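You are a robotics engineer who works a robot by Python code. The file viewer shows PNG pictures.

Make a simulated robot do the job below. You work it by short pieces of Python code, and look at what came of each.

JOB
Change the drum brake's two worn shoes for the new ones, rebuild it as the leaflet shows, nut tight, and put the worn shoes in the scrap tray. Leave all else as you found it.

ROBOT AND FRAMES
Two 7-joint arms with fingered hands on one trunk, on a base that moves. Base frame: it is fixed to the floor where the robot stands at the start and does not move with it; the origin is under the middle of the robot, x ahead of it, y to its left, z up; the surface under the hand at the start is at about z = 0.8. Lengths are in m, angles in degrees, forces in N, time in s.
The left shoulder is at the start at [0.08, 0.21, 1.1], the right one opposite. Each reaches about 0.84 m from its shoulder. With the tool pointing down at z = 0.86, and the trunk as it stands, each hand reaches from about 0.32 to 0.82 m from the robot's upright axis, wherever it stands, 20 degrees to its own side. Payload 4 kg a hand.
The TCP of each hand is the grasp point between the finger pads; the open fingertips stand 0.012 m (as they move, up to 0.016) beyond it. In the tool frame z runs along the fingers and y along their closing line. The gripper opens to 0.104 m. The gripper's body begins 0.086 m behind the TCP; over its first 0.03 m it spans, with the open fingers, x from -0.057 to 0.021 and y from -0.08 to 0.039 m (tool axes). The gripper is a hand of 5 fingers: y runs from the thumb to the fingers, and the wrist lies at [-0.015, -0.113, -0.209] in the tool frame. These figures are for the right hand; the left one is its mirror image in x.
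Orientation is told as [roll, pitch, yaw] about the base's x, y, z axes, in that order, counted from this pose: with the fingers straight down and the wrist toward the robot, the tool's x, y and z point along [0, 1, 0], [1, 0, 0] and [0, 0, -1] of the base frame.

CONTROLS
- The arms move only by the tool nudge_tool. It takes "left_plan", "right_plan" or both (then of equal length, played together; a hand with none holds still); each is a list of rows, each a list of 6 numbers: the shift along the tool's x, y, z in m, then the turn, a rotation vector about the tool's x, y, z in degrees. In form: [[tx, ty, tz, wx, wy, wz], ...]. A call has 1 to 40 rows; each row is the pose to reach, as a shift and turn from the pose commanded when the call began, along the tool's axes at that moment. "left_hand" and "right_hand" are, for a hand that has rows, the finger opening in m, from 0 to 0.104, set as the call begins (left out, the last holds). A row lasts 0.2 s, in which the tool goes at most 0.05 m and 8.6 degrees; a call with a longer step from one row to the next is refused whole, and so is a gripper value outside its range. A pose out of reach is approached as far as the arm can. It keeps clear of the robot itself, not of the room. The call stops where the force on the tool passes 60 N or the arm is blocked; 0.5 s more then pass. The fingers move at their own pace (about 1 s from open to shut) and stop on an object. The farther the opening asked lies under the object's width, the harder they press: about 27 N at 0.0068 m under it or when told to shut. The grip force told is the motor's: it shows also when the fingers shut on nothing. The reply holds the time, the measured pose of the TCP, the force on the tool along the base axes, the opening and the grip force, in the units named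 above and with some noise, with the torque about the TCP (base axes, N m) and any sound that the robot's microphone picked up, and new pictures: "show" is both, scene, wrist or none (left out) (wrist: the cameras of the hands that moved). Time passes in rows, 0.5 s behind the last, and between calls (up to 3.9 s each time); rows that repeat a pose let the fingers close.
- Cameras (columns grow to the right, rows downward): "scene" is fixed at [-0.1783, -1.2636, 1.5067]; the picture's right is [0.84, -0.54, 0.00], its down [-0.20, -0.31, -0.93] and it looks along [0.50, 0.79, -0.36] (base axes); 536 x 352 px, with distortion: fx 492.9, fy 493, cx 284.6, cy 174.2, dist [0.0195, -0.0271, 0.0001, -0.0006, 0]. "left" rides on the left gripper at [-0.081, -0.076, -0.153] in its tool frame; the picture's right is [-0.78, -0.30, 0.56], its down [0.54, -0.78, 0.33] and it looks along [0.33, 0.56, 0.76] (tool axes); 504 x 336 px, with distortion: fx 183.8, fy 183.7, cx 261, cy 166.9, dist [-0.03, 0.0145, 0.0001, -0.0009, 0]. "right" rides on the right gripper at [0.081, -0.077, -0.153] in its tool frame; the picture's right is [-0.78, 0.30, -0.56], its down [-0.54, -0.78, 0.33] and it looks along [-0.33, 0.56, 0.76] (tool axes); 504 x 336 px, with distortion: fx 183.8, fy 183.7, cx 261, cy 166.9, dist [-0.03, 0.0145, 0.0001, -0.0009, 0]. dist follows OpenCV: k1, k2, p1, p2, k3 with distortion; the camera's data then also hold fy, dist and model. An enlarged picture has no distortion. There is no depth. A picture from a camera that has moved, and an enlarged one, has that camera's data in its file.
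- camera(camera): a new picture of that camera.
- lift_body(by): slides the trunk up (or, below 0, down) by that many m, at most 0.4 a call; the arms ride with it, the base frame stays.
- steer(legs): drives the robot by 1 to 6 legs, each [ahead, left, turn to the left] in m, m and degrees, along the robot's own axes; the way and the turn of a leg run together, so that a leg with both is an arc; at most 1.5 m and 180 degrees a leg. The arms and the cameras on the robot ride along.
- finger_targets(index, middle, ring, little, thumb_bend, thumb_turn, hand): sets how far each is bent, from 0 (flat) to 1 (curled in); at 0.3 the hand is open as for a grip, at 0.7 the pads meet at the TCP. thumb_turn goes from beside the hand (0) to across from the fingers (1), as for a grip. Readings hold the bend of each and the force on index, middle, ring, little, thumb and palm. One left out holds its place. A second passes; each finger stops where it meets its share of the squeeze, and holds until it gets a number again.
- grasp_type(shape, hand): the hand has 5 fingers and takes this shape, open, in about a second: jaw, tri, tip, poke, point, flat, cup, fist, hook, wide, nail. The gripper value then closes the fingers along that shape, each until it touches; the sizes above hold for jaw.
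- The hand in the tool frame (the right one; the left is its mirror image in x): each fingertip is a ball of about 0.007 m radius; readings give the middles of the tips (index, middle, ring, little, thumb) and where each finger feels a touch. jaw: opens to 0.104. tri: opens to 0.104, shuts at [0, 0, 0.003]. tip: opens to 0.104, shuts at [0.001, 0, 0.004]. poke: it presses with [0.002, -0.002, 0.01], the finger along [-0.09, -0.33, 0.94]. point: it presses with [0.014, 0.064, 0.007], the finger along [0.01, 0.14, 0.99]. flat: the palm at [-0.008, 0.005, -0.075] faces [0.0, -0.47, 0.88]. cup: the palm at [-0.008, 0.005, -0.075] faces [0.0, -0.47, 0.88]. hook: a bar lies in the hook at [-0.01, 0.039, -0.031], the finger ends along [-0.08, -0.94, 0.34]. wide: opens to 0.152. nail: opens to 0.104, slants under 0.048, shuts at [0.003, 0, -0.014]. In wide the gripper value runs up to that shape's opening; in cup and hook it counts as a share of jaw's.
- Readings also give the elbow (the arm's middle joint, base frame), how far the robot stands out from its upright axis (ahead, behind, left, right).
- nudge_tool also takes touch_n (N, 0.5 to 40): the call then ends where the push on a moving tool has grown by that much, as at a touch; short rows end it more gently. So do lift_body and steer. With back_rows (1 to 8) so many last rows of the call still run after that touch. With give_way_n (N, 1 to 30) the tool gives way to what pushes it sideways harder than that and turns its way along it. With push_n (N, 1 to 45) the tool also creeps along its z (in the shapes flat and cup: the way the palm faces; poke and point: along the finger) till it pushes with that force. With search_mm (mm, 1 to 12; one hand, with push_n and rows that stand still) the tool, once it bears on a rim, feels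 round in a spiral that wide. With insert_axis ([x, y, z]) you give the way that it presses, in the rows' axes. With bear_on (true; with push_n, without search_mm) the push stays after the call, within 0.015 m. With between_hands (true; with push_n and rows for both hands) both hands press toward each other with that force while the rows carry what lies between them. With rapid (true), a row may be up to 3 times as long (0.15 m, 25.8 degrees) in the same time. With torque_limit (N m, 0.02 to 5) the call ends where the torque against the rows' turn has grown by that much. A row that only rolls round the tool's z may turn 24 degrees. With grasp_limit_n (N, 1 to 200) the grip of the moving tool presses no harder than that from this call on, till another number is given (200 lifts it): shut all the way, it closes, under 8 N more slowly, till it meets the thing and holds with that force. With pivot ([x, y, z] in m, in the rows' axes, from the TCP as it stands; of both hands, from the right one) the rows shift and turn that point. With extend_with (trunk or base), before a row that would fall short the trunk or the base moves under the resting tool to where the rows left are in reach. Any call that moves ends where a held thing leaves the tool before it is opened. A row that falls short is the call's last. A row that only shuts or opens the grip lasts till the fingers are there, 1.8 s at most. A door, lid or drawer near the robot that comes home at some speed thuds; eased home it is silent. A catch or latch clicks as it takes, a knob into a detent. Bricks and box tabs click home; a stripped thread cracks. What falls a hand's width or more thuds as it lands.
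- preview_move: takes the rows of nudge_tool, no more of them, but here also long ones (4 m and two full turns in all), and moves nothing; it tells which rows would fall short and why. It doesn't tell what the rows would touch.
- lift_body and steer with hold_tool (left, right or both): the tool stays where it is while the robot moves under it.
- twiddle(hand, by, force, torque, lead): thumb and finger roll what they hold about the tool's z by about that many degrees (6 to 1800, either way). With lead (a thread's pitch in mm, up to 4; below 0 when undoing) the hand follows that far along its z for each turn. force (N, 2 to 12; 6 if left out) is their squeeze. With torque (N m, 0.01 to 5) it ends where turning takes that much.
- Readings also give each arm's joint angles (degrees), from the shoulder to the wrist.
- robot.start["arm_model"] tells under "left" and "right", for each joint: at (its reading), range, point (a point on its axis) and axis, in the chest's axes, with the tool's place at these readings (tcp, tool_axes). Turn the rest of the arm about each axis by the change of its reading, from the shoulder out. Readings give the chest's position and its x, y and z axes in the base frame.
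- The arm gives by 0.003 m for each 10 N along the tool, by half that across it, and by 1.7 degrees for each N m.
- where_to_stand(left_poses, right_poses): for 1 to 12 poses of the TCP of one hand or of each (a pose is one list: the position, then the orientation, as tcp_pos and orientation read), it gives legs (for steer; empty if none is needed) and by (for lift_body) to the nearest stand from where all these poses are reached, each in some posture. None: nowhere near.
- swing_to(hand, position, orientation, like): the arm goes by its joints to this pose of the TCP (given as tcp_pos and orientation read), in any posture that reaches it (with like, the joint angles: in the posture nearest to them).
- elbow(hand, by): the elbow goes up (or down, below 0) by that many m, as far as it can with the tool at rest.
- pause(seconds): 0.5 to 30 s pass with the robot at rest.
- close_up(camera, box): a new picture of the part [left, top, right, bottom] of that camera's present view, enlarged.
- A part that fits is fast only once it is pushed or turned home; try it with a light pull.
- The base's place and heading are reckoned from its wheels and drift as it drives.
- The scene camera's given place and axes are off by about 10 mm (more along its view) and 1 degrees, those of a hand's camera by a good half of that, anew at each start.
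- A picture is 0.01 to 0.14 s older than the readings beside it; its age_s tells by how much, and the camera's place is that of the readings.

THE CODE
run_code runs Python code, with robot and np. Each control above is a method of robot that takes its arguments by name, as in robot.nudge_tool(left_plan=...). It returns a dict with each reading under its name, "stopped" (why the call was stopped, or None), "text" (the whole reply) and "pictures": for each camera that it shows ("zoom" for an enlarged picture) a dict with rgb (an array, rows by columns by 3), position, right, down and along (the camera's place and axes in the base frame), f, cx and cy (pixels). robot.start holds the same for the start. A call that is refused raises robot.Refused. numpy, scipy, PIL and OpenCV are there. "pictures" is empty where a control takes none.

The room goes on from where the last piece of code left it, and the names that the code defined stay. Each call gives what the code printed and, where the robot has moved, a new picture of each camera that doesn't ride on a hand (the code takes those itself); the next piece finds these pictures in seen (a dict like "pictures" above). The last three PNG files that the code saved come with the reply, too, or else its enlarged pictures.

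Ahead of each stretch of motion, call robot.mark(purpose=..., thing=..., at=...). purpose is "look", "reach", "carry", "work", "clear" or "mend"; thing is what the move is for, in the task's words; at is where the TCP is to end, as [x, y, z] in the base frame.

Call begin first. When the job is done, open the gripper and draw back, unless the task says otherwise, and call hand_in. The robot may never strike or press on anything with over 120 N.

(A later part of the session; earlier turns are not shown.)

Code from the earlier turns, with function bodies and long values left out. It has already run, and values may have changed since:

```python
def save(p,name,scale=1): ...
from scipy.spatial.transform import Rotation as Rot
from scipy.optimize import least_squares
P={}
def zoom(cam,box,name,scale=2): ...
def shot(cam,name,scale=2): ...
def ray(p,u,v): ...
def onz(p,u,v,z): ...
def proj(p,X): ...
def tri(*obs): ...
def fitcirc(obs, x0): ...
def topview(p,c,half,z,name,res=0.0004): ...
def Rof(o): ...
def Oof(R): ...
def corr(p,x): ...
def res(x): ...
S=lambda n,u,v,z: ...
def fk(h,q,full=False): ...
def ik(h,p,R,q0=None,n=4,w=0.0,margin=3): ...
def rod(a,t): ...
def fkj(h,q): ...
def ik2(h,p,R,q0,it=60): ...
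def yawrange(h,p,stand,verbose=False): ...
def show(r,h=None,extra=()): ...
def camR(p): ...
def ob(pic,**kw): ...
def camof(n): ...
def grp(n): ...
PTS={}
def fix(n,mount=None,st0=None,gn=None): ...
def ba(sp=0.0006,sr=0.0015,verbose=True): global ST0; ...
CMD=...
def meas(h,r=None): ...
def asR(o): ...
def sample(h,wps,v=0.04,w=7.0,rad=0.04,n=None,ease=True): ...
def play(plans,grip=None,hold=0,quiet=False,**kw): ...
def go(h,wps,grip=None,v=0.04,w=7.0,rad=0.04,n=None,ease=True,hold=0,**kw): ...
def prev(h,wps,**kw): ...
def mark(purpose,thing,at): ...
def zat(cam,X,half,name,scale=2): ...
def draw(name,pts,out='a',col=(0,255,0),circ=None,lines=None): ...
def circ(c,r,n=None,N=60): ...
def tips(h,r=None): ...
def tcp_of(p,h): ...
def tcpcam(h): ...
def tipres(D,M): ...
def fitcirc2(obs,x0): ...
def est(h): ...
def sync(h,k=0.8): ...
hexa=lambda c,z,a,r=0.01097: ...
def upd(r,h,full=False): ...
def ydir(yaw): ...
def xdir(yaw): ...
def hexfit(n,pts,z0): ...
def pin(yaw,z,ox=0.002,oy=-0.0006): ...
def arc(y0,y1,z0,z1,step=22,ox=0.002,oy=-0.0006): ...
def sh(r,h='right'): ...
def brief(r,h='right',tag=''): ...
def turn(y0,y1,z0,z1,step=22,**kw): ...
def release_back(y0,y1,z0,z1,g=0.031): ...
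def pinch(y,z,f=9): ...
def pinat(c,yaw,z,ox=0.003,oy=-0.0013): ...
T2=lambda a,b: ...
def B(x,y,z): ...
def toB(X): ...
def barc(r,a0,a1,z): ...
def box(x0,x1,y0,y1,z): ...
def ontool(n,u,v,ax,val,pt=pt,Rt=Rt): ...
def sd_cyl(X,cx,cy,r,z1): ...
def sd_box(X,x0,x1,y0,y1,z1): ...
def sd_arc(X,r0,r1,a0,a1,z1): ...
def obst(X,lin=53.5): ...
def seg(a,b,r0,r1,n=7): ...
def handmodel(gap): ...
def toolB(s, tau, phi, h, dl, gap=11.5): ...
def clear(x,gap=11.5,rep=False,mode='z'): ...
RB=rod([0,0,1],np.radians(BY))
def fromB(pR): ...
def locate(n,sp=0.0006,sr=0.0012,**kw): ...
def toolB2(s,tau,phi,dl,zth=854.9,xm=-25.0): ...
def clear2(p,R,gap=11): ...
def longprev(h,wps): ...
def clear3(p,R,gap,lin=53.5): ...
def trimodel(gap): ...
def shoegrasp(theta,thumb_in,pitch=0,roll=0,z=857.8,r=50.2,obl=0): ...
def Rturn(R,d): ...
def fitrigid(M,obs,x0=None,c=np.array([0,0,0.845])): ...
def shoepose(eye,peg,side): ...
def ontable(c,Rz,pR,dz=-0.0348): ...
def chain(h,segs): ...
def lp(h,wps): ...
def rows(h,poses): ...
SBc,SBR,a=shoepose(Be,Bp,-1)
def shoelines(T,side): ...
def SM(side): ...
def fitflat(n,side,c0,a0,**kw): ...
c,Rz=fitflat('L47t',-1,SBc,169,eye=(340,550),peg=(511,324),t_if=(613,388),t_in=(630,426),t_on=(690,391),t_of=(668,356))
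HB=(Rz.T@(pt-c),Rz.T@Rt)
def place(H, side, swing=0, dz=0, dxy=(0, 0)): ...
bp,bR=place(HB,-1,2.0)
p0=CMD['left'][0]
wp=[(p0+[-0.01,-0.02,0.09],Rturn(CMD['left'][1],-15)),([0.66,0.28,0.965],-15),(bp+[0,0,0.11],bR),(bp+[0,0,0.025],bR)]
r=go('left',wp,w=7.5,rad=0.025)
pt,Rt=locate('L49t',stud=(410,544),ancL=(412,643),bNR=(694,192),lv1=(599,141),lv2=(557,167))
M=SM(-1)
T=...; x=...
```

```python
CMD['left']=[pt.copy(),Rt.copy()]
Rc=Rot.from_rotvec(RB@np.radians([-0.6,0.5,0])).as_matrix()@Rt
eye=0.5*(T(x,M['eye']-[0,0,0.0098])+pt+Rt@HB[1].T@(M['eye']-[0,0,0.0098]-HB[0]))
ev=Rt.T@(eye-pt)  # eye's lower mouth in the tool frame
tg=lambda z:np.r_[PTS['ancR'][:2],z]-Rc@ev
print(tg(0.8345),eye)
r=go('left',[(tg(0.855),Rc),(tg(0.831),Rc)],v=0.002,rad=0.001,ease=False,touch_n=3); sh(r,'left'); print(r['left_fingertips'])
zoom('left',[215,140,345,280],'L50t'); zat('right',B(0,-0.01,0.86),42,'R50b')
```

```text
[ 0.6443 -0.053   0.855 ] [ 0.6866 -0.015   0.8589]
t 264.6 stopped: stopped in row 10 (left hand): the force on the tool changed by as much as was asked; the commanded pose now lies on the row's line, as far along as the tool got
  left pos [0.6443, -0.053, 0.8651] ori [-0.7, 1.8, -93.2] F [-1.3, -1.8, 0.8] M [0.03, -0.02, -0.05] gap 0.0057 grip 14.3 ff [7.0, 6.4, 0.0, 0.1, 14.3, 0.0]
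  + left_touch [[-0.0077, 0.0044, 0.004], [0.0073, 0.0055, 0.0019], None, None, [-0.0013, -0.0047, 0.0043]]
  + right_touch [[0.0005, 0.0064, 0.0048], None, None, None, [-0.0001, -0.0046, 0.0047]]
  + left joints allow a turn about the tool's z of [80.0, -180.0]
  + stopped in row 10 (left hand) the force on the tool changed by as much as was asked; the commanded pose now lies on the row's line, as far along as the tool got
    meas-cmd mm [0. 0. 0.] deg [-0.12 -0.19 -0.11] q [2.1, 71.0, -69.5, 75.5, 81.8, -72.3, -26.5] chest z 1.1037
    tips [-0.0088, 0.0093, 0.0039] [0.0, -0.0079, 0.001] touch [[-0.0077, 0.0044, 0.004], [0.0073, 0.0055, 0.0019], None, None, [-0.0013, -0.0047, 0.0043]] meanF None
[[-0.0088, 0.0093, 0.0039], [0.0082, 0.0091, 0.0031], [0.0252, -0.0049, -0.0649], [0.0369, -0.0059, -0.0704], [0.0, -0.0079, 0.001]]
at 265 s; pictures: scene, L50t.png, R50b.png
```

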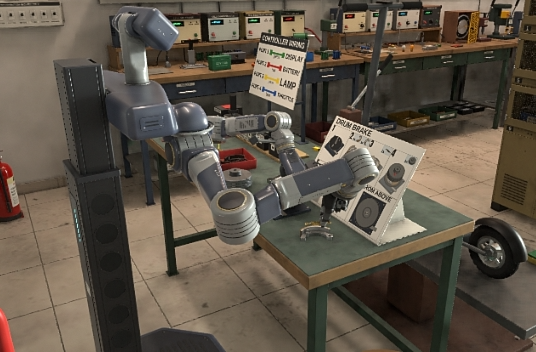

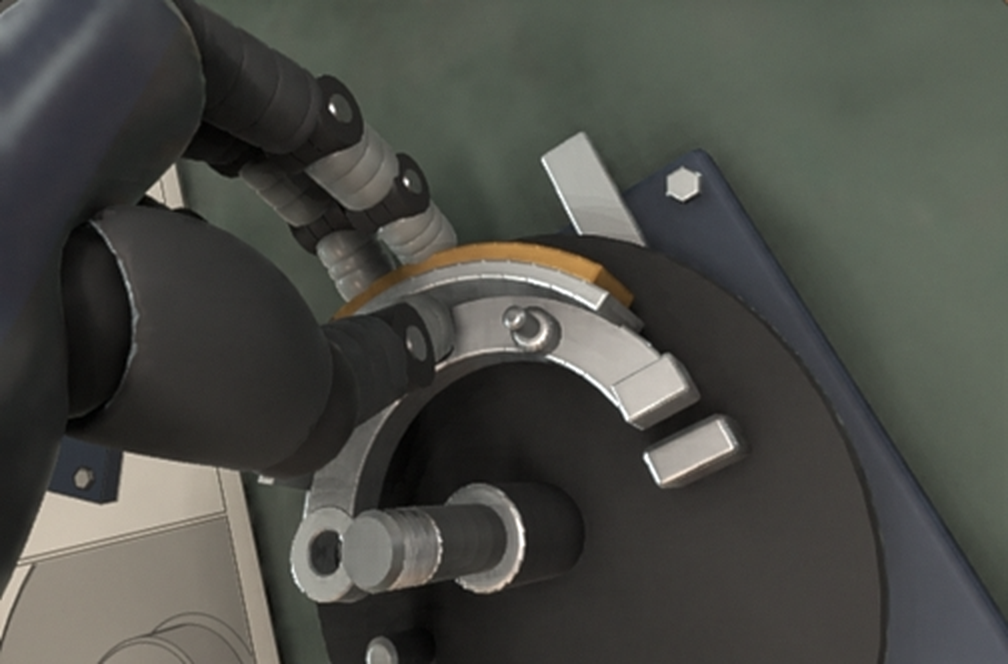

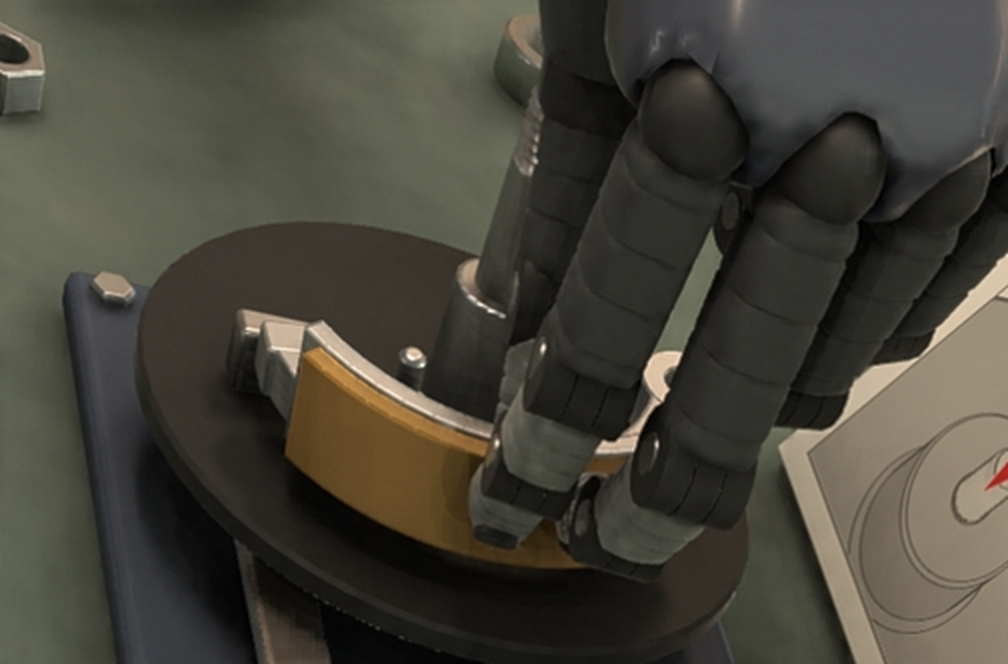

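```python
pt,Rt=locate('L50t',stud=(366,550),ancL=(379,654),bNR=(684,183),lv1=(584,131),lv2=(541,159))
locate('R50b',bNL=(113,286),leaf=(780,446))
x,T=fitrigid(M,[('L50t','eye',324,552),('L50t','peg',514,317),('L50t','t_in',629,427),('L50t','t_on',690,390),('L50t','rim_i',598,311),('L50t','rim_o',610,293),('R50b','peg',413,355),('R50b','rim_i',324,321),('R50b','rim_o',306,325),('R50b','t_on',264,322)],np.r_[0,0,0.012,0,0,0])
print('eye',toB(T(x,M['eye']))*1000,'eye bottom',toB(T(x,M['eye']-[0,0,0.0098]))*1000,'pin',toB(PTS['ancR'])*1000,'toe',toB(T(x,M['t_in']))*1000)
zat('left',PTS['ancR']+[0,0,0.005],22,'L50z'); zat('right',PTS['ancR'],18,'R50z'); zat('scene',B(0,0,0.86),25,'S50')
```

```text
locate L50t tcp [ 0.6444 -0.0532  0.865 ] [ -0.74   1.88 -93.14] res [ 0.6 -0.2  1.1  4.4 -0.7 -0.1 -1.5 -1.6  0.7 -3. ]
locate R50b tcp [ 0.557  -0.3364  0.9178] [15.14 -1.6  56.33] res [ 0.4 -2.4 -0.7  1.9]
shift mm [-0.32 -1.95 13.15] rot deg [ 4.19 -5.61  2.72] sd [0.14 0.16 0.35] [0.58 0.35 0.23] res [ 0.1 -0.3 -0.1  0.6  1.7 -3.6 -1.   2.2  0.3  0.2 -0.5  0.7  1.2 -1.1 -1.1 -0.  -0.1  1.7  0.6 -1. ]
eye [ 39.1786 -11.1407 860.5638] eye bottom [ 40.1178 -10.4033 850.8368] pin [ 39.1789 -10.8726 851.0482] toe [-33.5225  -7.8546 853.7936]
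at 265 s; pictures: L50z.png, R50z.png, S50.png
```

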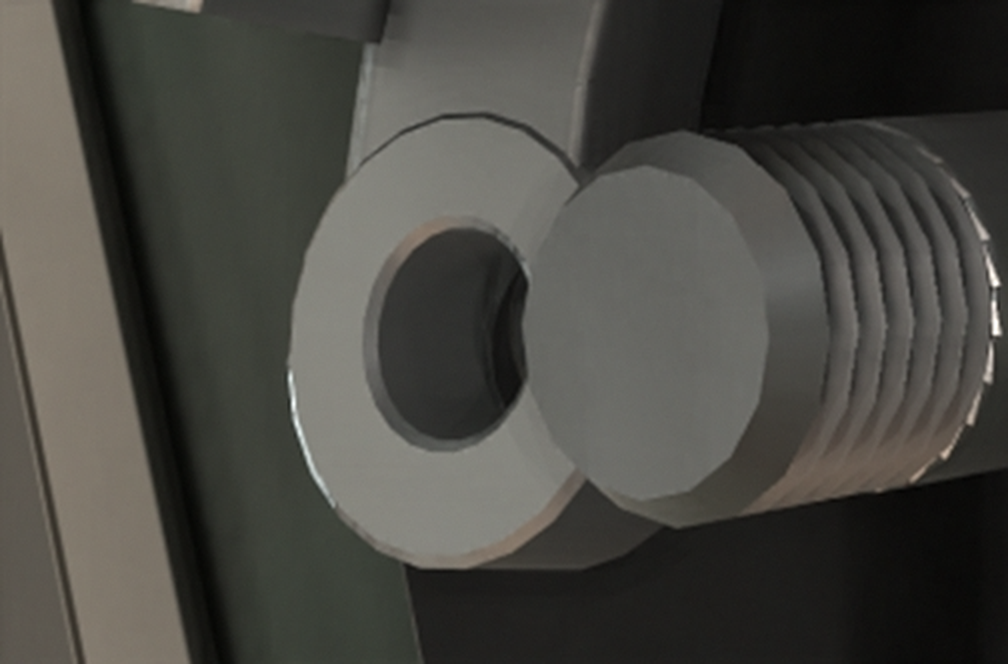

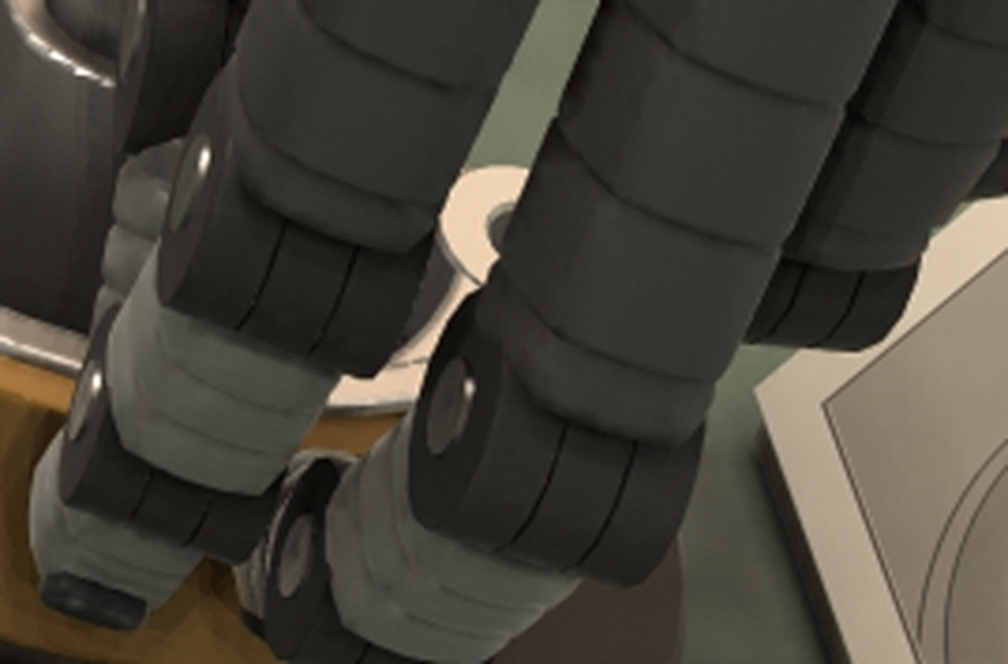

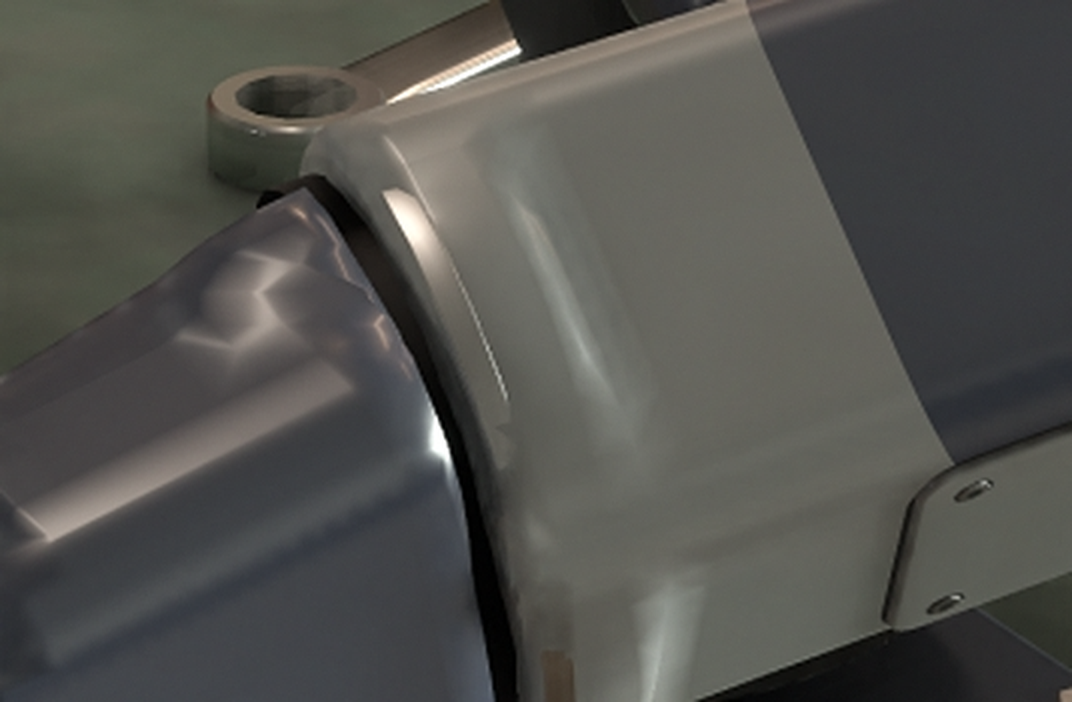

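```python
o=np.array(fix('R43b')['position']); d=np.linalg.norm(PTS['ancR']-o); pa=onz(fix('R43b'),665,445,0.843); 
def width(n,a,b,X):
    o,d1=ray(fix(n),*a); _,d2=ray(fix(n),*b); return np.arccos(d1@d2)*np.linalg.norm(X-o)*1000
print('pin dia',width('R43b',(664,440),(702,449),PTS['ancR']),width('L49t',(432,617),(434,657),PTS['ancL']),'bore',width('L50z',(460,227),(448,438),T(x,M['eye'])))
CMD['left']=[pt.copy(),Rt.copy()]
mark('mend','new shoe',pt+RB@[-0.0009,-0.0006,0])
r=go('left',[(pt+RB@[-0.0010,-0.0006,0.0],None)],n=3,ease=False); sh(r,'left')
zoom('left',[215,140,345,280],'L51t'); zat('right',B(0,-0.01,0.86),42,'R51b'); zat('left',PTS['ancR']+[0,0,0.005],22,'L51z')
```

```text
pin dia 8.052568406541072 7.787110970340299 bore 8.644747321846523
t 265.3 stopped: None
  left pos [0.6426, -0.0527, 0.8665] ori [-0.7, 1.9, -93.2] F [-0.4, -1.4, 1.2] M [0.04, -0.01, -0.04] gap 0.0057 grip 13.8 ff [6.5, 6.5, 0.0, 0.0, 13.7, 0.0]
  + left_touch [[-0.0082, 0.004, 0.0034], [0.0078, 0.0045, 0.0019], None, None, [-0.0009, -0.0044, 0.0027]]
  + right_touch [[0.0, 0.0063, 0.0057], None, None, None, [-0.0003, -0.005, 0.0041]]
  + left joints allow a turn about the tool's z of [80.0, -180.0]
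    meas-cmd mm [-0.7  1.1  1.5] deg [ 0.02 -0.04 -0.07] q [2.3, 71.0, -69.6, 75.9, 81.6, -72.3, -26.2] chest z 1.1037
    tips [-0.0088, 0.0093, 0.0039] [0.0, -0.0079, 0.001] touch [[-0.0082, 0.004, 0.0034], [0.0078, 0.0045, 0.0019], None, None, [-0.0009, -0.0044, 0.0027]] meanF None
at 265 s; pictures: scene, L51t.png, R51b.png, L51z.png
```

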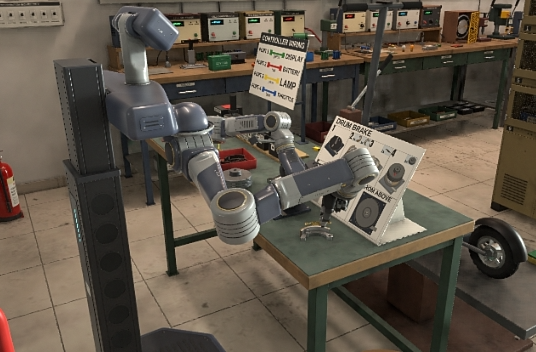

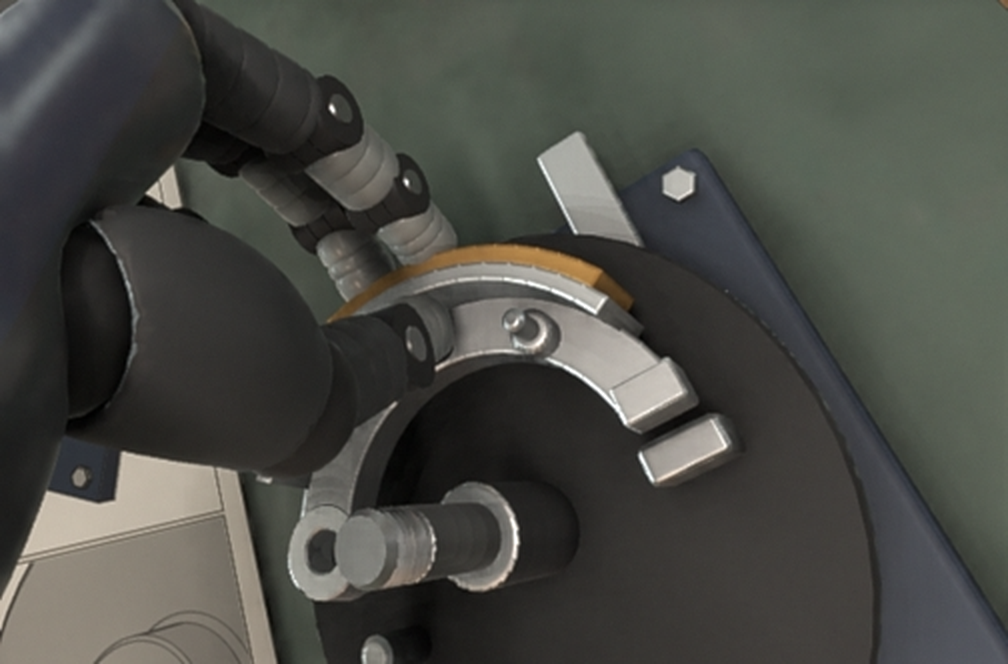

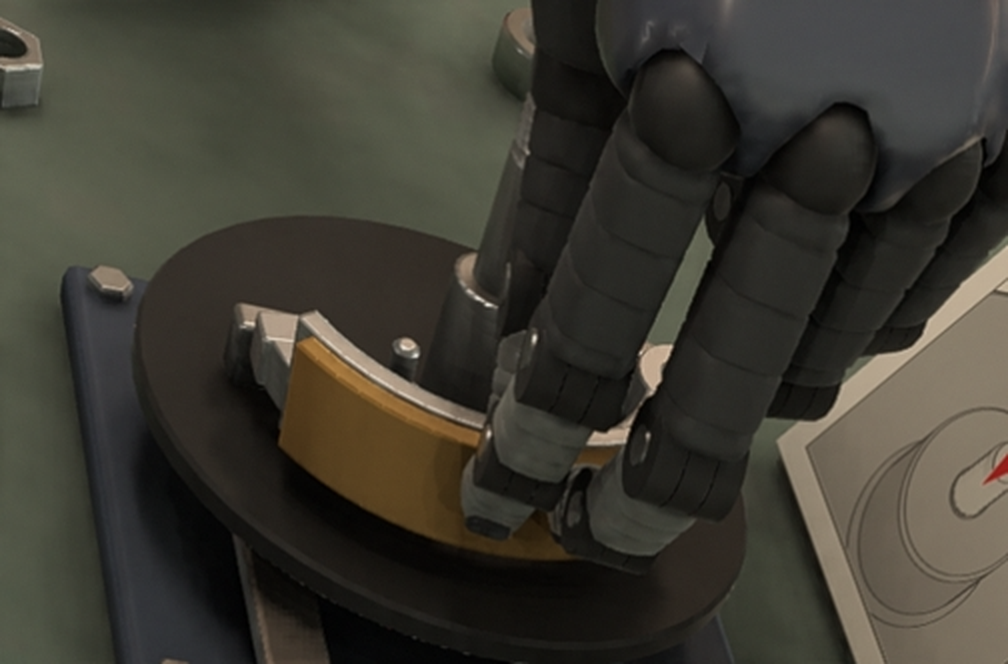

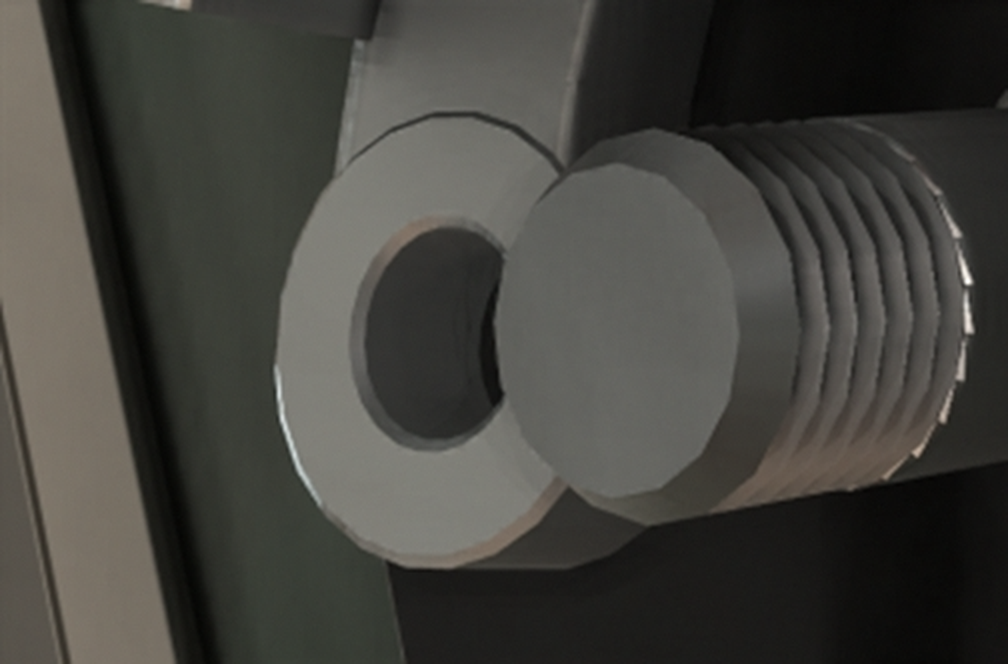

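```python
mouth=T(x,M['eye']-[0,0,0.0098]); ev=Rt.T@(mouth-pt)+Rt.T@RB@[0.0005,0.0,0]
p1,R1=CMD['left']; Rn=Rot.from_rotvec(RB@np.radians([-3.9,5.4,0])).as_matrix()@R1
m0=p1+R1@ev; m1=np.r_[PTS['ancR'][:2],0.853]
ps=[]
for k in (0.15,0.4,0.7,0.9,1):
    Rk=Rot.from_rotvec(RB@np.radians([-3.9,5.4,0])*k).as_matrix()@R1; mk=m0+(m1-m0)*[k,k,min(1,k*3)]
    ps.append((mk-Rk@ev,Rk))
r=play({'left':ps},{'left':0.0},hold=3,grasp_limit_n=24); sh(r,'left'); print(r['left_fingertips'])
zoom('left',[215,140,345,280],'L52t'); zat('right',B(0,-0.01,0.86),42,'R52b'); zat('left',PTS['ancR']+[0,0,0.005],22,'L52z')
```

```text
t 267.0 stopped: None
  left pos [0.6443, -0.0524, 0.8743] ori [-5.9, -2.5, -93.2] F [1.0, -0.1, -1.3] M [-0.04, 0.01, 0.01] gap 0.0024 grip 23.7 ff [10.6, 13.4, 0.0, 0.1, 23.1, 0.0]
  + left_mean force [0.84, 0.74, -0.97]
  + left_touch [[-0.0072, 0.0032, 0.0026], [0.0062, 0.0035, 0.0027], None, None, [-0.0014, -0.0051, 0.0028]]
  + right_mean force [-0.1, -0.4, 0.06]
  + right_touch [[0.0, 0.0072, 0.0049], None, None, None, [0.0003, -0.0052, 0.0043]]
  + left joints allow a turn about the tool's z of [70.0, -180.0]
    meas-cmd mm [-0.3  0.1  0.5] deg [-0.46 -0.19 -0.06] q [3.1, 69.2, -66.1, 72.9, 86.9, -73.4, -29.9] chest z 1.1037
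    tips [-0.0093, 0.0073, 0.0037] [-0.0005, -0.0085, 0.0024] touch [[-0.0072, 0.0032, 0.0026], [0.0062, 0.0035, 0.0027], None, None, [-0.0014, -0.0051, 0.0028]] meanF [0.84, 0.74, -0.97]
[[-0.0093, 0.0073, 0.0037], [0.0056, 0.0082, 0.0023], [0.0252, -0.0049, -0.0649], [0.0369, -0.0059, -0.0704], [-0.0005, -0.0085, 0.0024]]
at 267 s; pictures: scene, L52t.png, R52b.png, L52z.png
```

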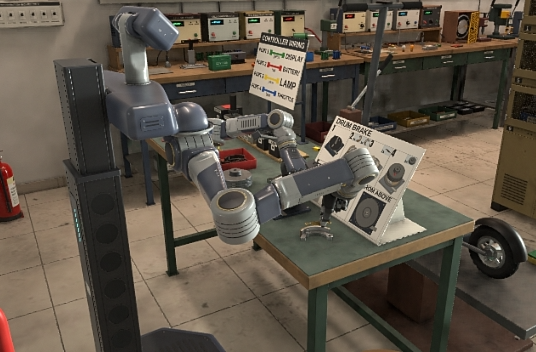

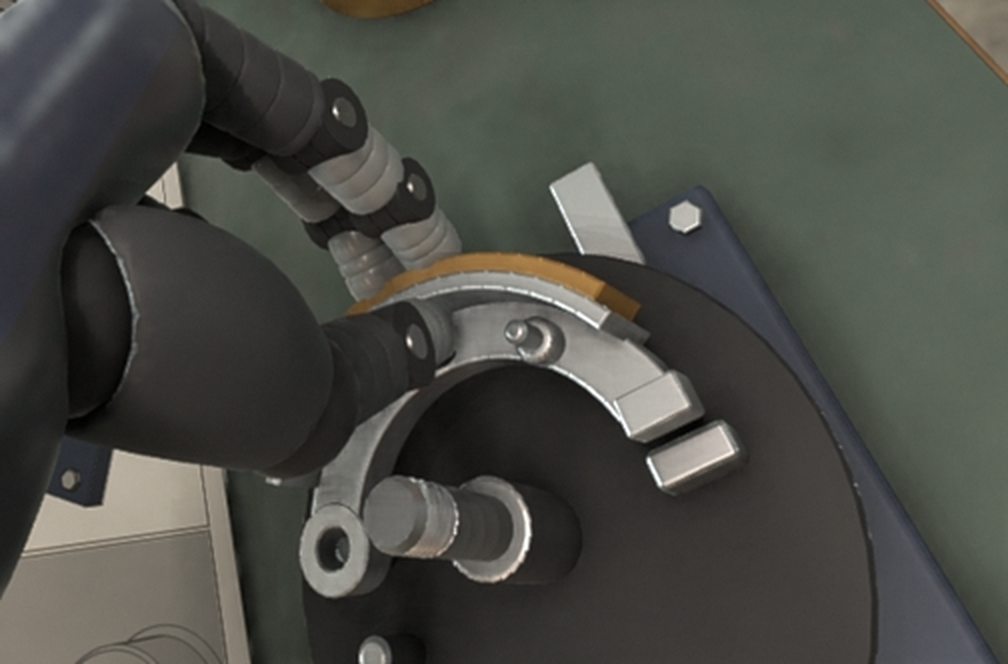

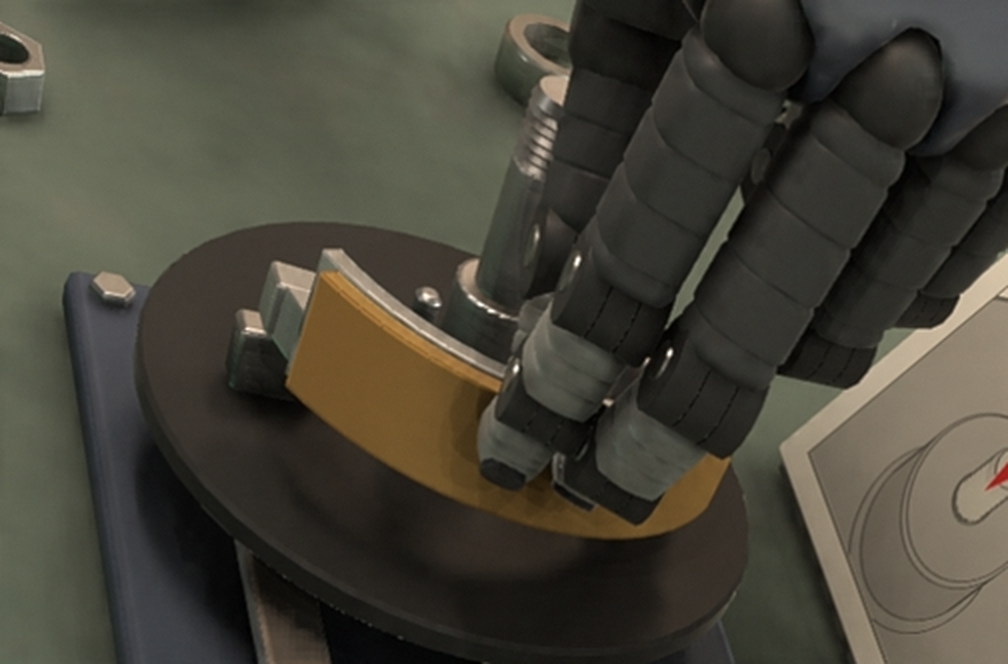

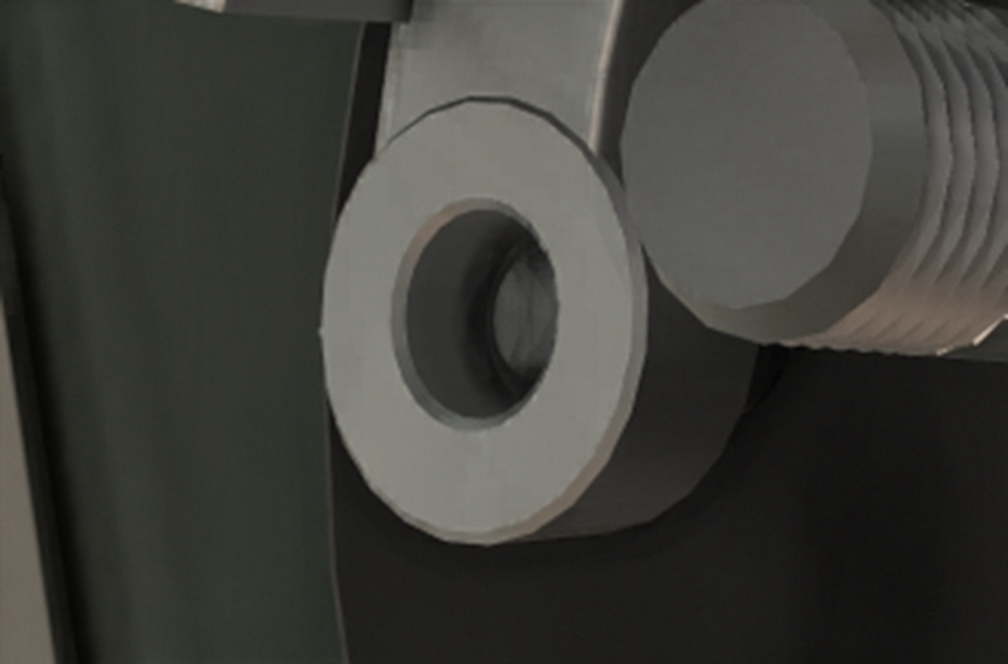

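```python
pt,Rt=locate('L52t',stud=(390,513),ancL=(373,655),bNR=(685,217),lv1=(592,162),lv2=(550,188))
locate('R52b',bNL=(113,286),leaf=(780,446))
x,T=fitrigid(M,[('L52t','eye',332,547),('L52t','peg',514,331),('L52t','t_in',635,437),('L52t','t_on',692,403),('L52t','rim_i',599,328),('L52t','rim_o',610,311),('R52b','peg',428,294),('R52b','rim_i',341,249),('R52b','rim_o',323,250),('R52b','t_on',273,263)],np.r_[0,0,0.018,0,0,0])
print('eye',toB(T(x,M['eye']))*1000,'eye bottom',toB(T(x,M['eye']-[0,0,0.0098]))*1000,'pin',toB(PTS['ancR'])*1000,'toe',toB(T(x,M['t_in']))*1000)
draw('L52z',[],'a',lines=[circ(PTS['ancR'],0.0029),circ(T(x,M['eye']),0.0046),circ(T(x,M['eye']-[0,0,0.0094]),0.0043),circ(T(x,M['eye']),0.009)])
```

```text
locate L52t tcp [ 0.6447 -0.0512  0.8734] [ -6.03  -2.45 -93.03] res [ 0.   0.2  0.6  2.3  0.1  0.3 -0.7 -0.1  0.6 -2.8]
locate R52b tcp [ 0.5572 -0.3362  0.9178] [15.15 -1.59 56.33] res [ 0.2 -2.3 -0.4  1.8]
shift mm [ 0.13 -0.16 14.47] rot deg [-3.54  3.33  0.41] sd [0.13 0.18 0.32] [0.56 0.33 0.23] res [ 1.7  0.6  1.  -0.6 -2.7 -1.6 -0.9  3.5  0.3 -0.6  0.8 -1.2  1.8 -1.2 -1.1  0.5  0.1  0.  -1.   0.3]
eye [ 39.2173 -10.967  857.17  ] eye bottom [ 38.6498 -11.5741 847.4053] pin [ 39.1789 -10.8726 851.0482] toe [-33.5161  -4.8726 861.0177]
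at 267 s; pictures: a.png
```

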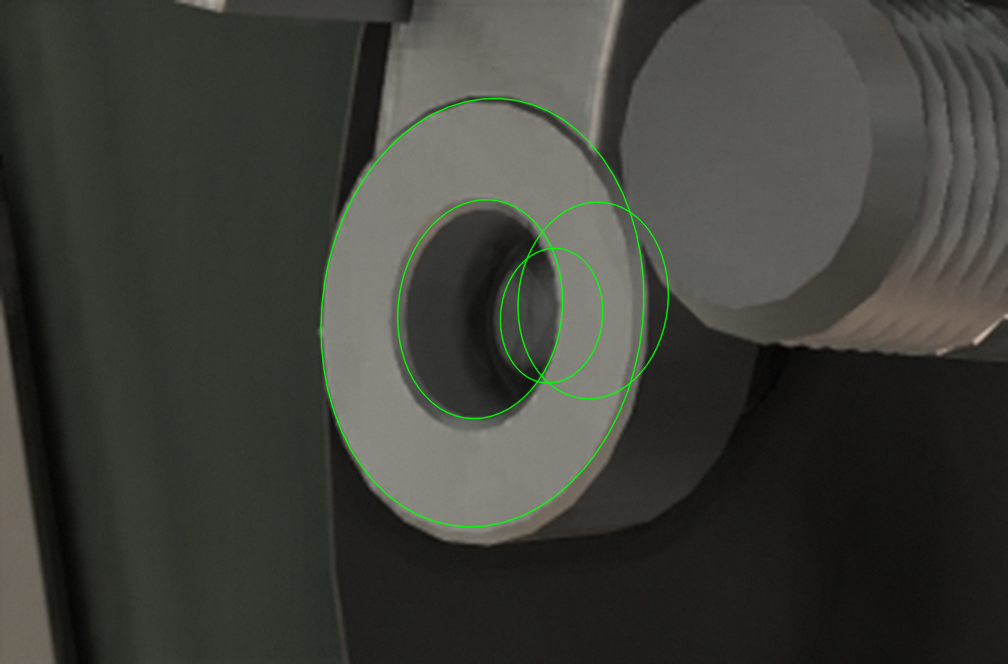

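```python
CMD['left']=[pt.copy(),Rt.copy()]
piv=np.r_[PTS['ancR'][:2],0.8495]; ev=Rt.T@(piv-pt)
rv=RB@np.radians([3.5,-3.3,0.8]); ps=[]
for k,dz in ((0.3,0),(0.65,-0.0003),(1,-0.001),(1,-0.003),(1,-0.005),(1,-0.007),(1,-0.009),(1,-0.011),(1,-0.0125)):
    Rk=Rot.from_rotvec(rv*k).as_matrix()@Rt; ps.append((piv+np.array([0.0005*k,0.0004*k,dz])-Rk@ev,Rk))
mark('carry','new shoe',ps[-1][0])
r=play({'left':ps},touch_n=3); sh(r,'left'); print(r['left_fingertips'])
zoom('left',[215,140,345,280],'L53t'); zat('right',B(0,-0.01,0.86),42,'R53b')
```

```text
t 269.8 stopped: stopped in row 9 (left hand): the force on the tool changed by as much as was asked; the commanded pose now lies on the row's line, as far along as the tool got
  left pos [0.6438, -0.0543, 0.8578] ori [-2.7, 1.2, -92.6] F [0.4, 0.1, -1.3] M [-0.03, 0.02, 0.0] gap 0.0043 grip 23.8 ff [12.2, 10.5, 0.0, 0.0, 20.2, 0.0]
  + left_touch [[-0.0065, 0.0043, 0.0034], [0.0082, 0.0037, 0.0032], None, None, [-0.0013, -0.0029, 0.0018]]
  + right_touch [[0.0002, 0.0061, 0.0051], None, None, None, [-0.0005, -0.0047, 0.0037]]
  + left joints allow a turn about the tool's z of [80.0, -180.0]
  + stopped in row 9 (left hand) the force on the tool changed by as much as was asked; the commanded pose now lies on the row's line, as far along as the tool got
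    meas-cmd mm [0. 0. 0.] deg [ 0.16 -0.02 -0.33] q [2.0, 69.4, -68.7, 74.0, 82.1, -72.3, -27.4] chest z 1.1036
    tips [-0.0069, 0.0079, 0.0043] [0.0007, -0.008, 0.0024] touch [[-0.0065, 0.0043, 0.0034], [0.0082, 0.0037, 0.0032], None, None, [-0.0013, -0.0029, 0.0018]] meanF None
[[-0.0069, 0.0079, 0.0043], [0.0099, 0.0089, 0.0024], [0.0252, -0.0049, -0.0649], [0.0369, -0.0059, -0.0704], [0.0007, -0.008, 0.0024]]
at 270 s; pictures: scene, L53t.png, R53b.png
```

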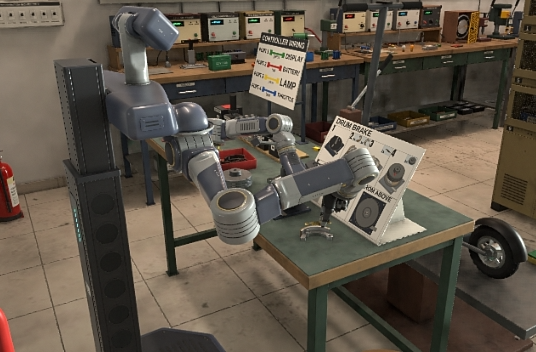

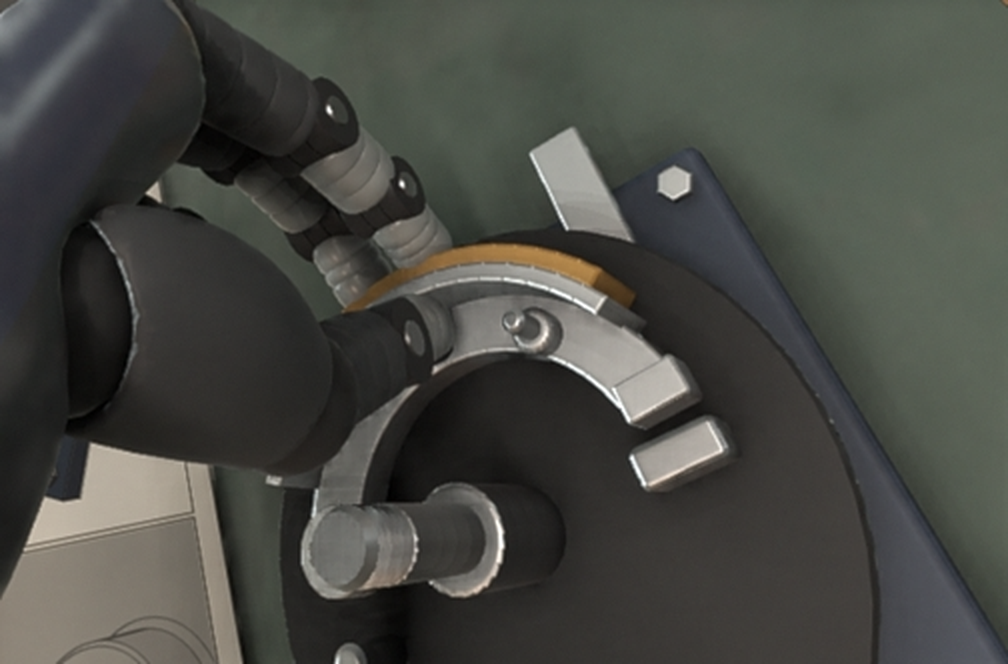

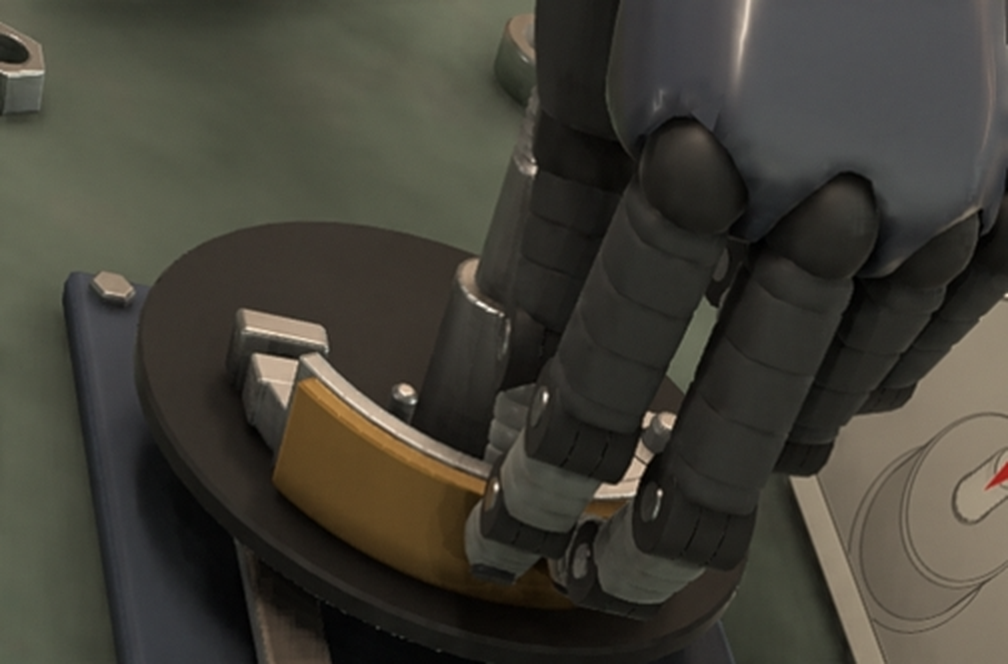

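```python
pt,Rt=locate('L53t',stud=(339,548),bNR=(674,183),lv1=(574,127),lv2=(529,153))
locate('R53b',bNL=(113,286),leaf=(780,446))
x,T=fitrigid(M,[('L53t','peg',512,320),('L53t','t_in',632,425),('L53t','t_on',692,391),('L53t','rim_i',596,315),('L53t','rim_o',608,297),('R53b','peg',404,390),('R53b','rim_i',318,352),('R53b','rim_o',300,355),('R53b','t_on',252,354)],np.r_[0,0,0.0,0,0,0])
print('eye',toB(T(x,M['eye']))*1000,'peg',toB(T(x,M['peg']))*1000,'toe',toB(T(x,M['t_in']))*1000)
print('peg tri',toB(tri((fix('L53t'),512,320),(fix('R53b'),404,390))[0])*1000)
```

```text
locate L53t tcp [ 0.6448 -0.0535  0.8565] [ -2.7    1.31 -92.6 ] res [-0.1  0.7  0.9 -0.3 -0.9 -1.3  1.6 -0.9]
locate R53b tcp [ 0.5571 -0.3364  0.9178] [15.15 -1.6  56.32] res [ 0.2 -2.3 -0.5  1.8]
shift mm [-0.85 -2.4   1.6 ] rot deg [1.01 0.22 2.55] sd [0.21 0.49 0.77] [0.74 0.85 0.63] res [ 1.4  0.8  1.1 -1.8 -1.1  1.   1.1 -0.4  0.1 -0.3  1.8  0.  -1.  -0.2  0.6  0.2  1.1 -0.4]
eye [ 38.6969 -11.6345 845.5766] peg [-24.4772 -32.7254 859.9733] toe [-34.3197  -8.3874 845.9385]
peg tri [-24.6018 -32.874  860.0635]
at 270 s; pictures: none, as the robot has not moved
```

```python
CMD['left']=[pt.copy(),Rt.copy()]
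piv=np.r_[PTS['ancR'][:2],0.84]; ev=Rt.T@(piv-pt)
rv=RB@np.radians([-0.7,0,-3.4]); ps=[]
for k,dz in ((0.3,0),(0.65,0),(1,-0.0004),(1,-0.0013),(1,-0.0022)):
    Rk=Rot.from_rotvec(rv*k).as_matrix()@Rt; ps.append((piv+np.array([0,0,dz])-Rk@ev,Rk))
mark('work','new shoe',ps[-1][0])
r=play({'left':ps},hold=2,touch_n=4); sh(r,'left')
zoom('left',[215,140,345,280],'L54t'); zat('right',B(0,-0.01,0.86),42,'R54b')
```

```text
t 271.5 stopped: stopped in row 6 (left hand): the force on the tool changed by as much as was asked; the commanded pose now lies on the row's line, as far along as the tool got
  left pos [0.6418, -0.0522, 0.8588] ori [-2.6, 0.5, -95.5] F [0.2, -1.3, -0.3] M [-0.06, 0.0, 0.0] gap 0.0025 grip 23.8 ff [12.0, 12.1, 0.0, 0.0, 20.8, 0.1]
  + left_touch [[-0.0088, 0.0034, 0.0041], [0.0065, 0.0047, 0.0031], None, None, [0.0002, -0.0019, 0.0019]]
  + right_touch [[-0.0005, 0.0058, 0.0055], None, None, None, [0.0002, -0.0047, 0.0038]]
  + left joints allow a turn about the tool's z of [80.0, -190.0]
  + stopped in row 6 (left hand) the force on the tool changed by as much as was asked; the commanded pose now lies on the row's line, as far along as the tool got
    meas-cmd mm [0. 0. 0.] deg [-0.12 -0.08  0.5 ] q [2.2, 68.9, -68.1, 73.8, 83.6, -73.1, -31.1] chest z 1.1036
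    tips [-0.0091, 0.0075, 0.0041] [0.0015, -0.0078, 0.002] touch [[-0.0088, 0.0034, 0.0041], [0.0065, 0.0047, 0.0031], None, None, [0.0002, -0.0019, 0.0019]] meanF None
at 272 s; pictures: scene, L54t.png, R54b.png
```

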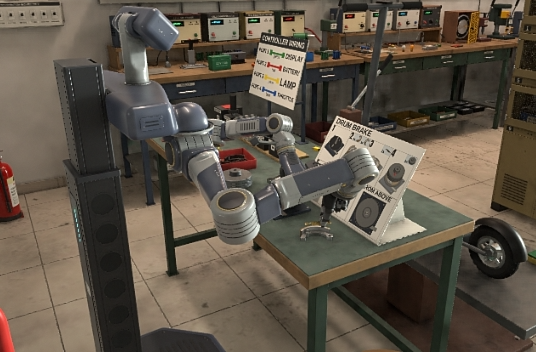

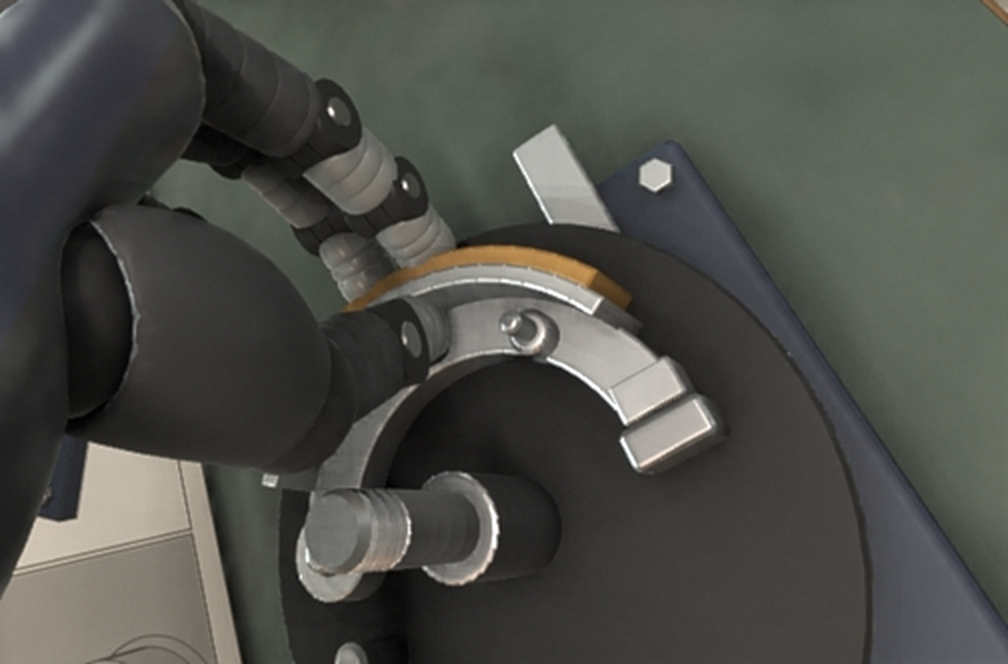

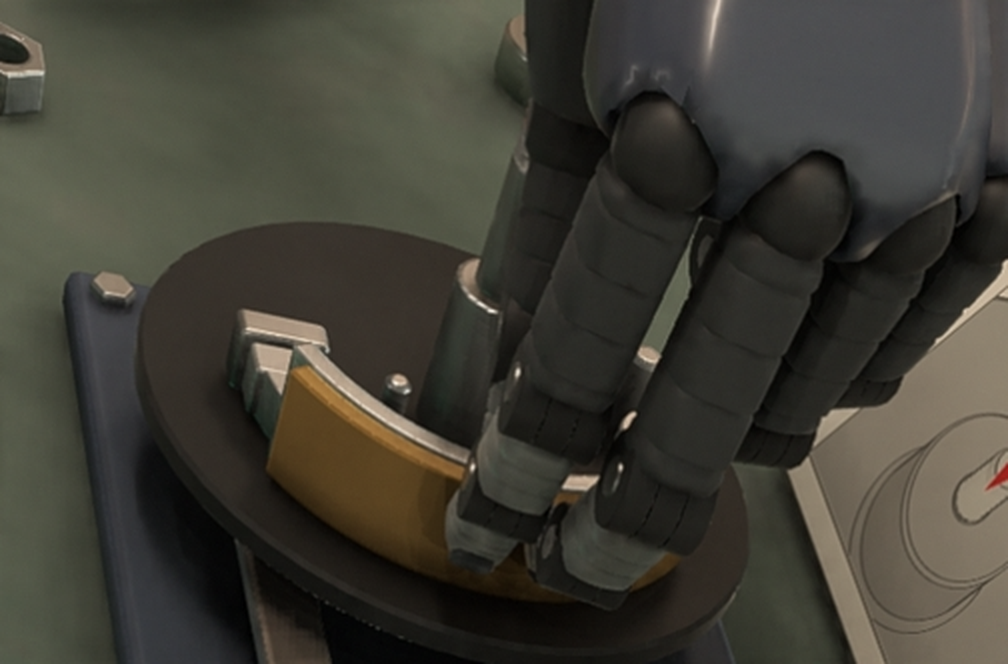

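```python
pt,Rt=locate('L54t',stud=(329,532),bNR=(656,175),lv1=(555,124),lv2=(513,153))
print('peg tri',toB(tri((fix('L54t'),510,322),(fix('R54b'),398,381))[0])*1000)
CMD['left']=[pt.copy(),Rt.copy()]
ev=np.array([0,0,0.003]); c=pt+Rt@ev; ps=[]
for k,dz in ((0.4,0),(0.8,0),(1,0),(1,0.003),(1,0.012),(1,0.028),(1,0.04)):
    Rk=Rot.from_rotvec(RB@np.radians([3*k,0,0])).as_matrix()@Rt; ps.append((c+np.array([0,0,dz])-Rk@ev,Rk))
mark('clear','new shoe',ps[-1][0])
r=play({'left':ps},{'left':0.0135}); sh(r,'left'); sync('left')
zoom('left',[215,140,345,280],'L55t'); zat('right',B(0,-0.01,0.86),42,'R55b'); zat('right',[0.615,-0.22,0.81],70,'R55a')
```

```text
locate L54t tcp [ 0.6423 -0.0513  0.8565] [ -2.59   0.55 -95.49] res [ 1.7 -0.3 -0.6  0.2 -1.3  0.2  0.1 -1. ]
peg tri [-24.9123 -30.0788 858.5304]
t 273.4 stopped: None
  left pos [0.6415, -0.0504, 0.8972] ori [-2.3, 3.1, -95.5] F [0.3, -0.2, 0.7] M [0.03, -0.04, -0.02] gap 0.0145 grip 0.0 ff [0.0, 0.0, 0.0, 0.0, 0.0, 0.0]
  + right_touch [[0.0003, 0.0056, 0.0043], None, None, None, [-0.0001, -0.0046, 0.0036]]
  + left joints allow a turn about the tool's z of [70.0, -180.0]
    meas-cmd mm [-0.8  1.   0.7] deg [-0.49 -0.39 -0.03] q [0.1, 74.3, -65.6, 73.3, 84.7, -78.5, -27.3] chest z 1.1037
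    tips [-0.0085, 0.0146, 0.0044] [-0.0001, -0.0139, 0.0036] touch None meanF None
  est left [ 0.6419 -0.0511  0.8957] [ -2.43   3.12 -95.47]
at 273 s; pictures: scene, L55t.png, R55b.png, R55a.png
```

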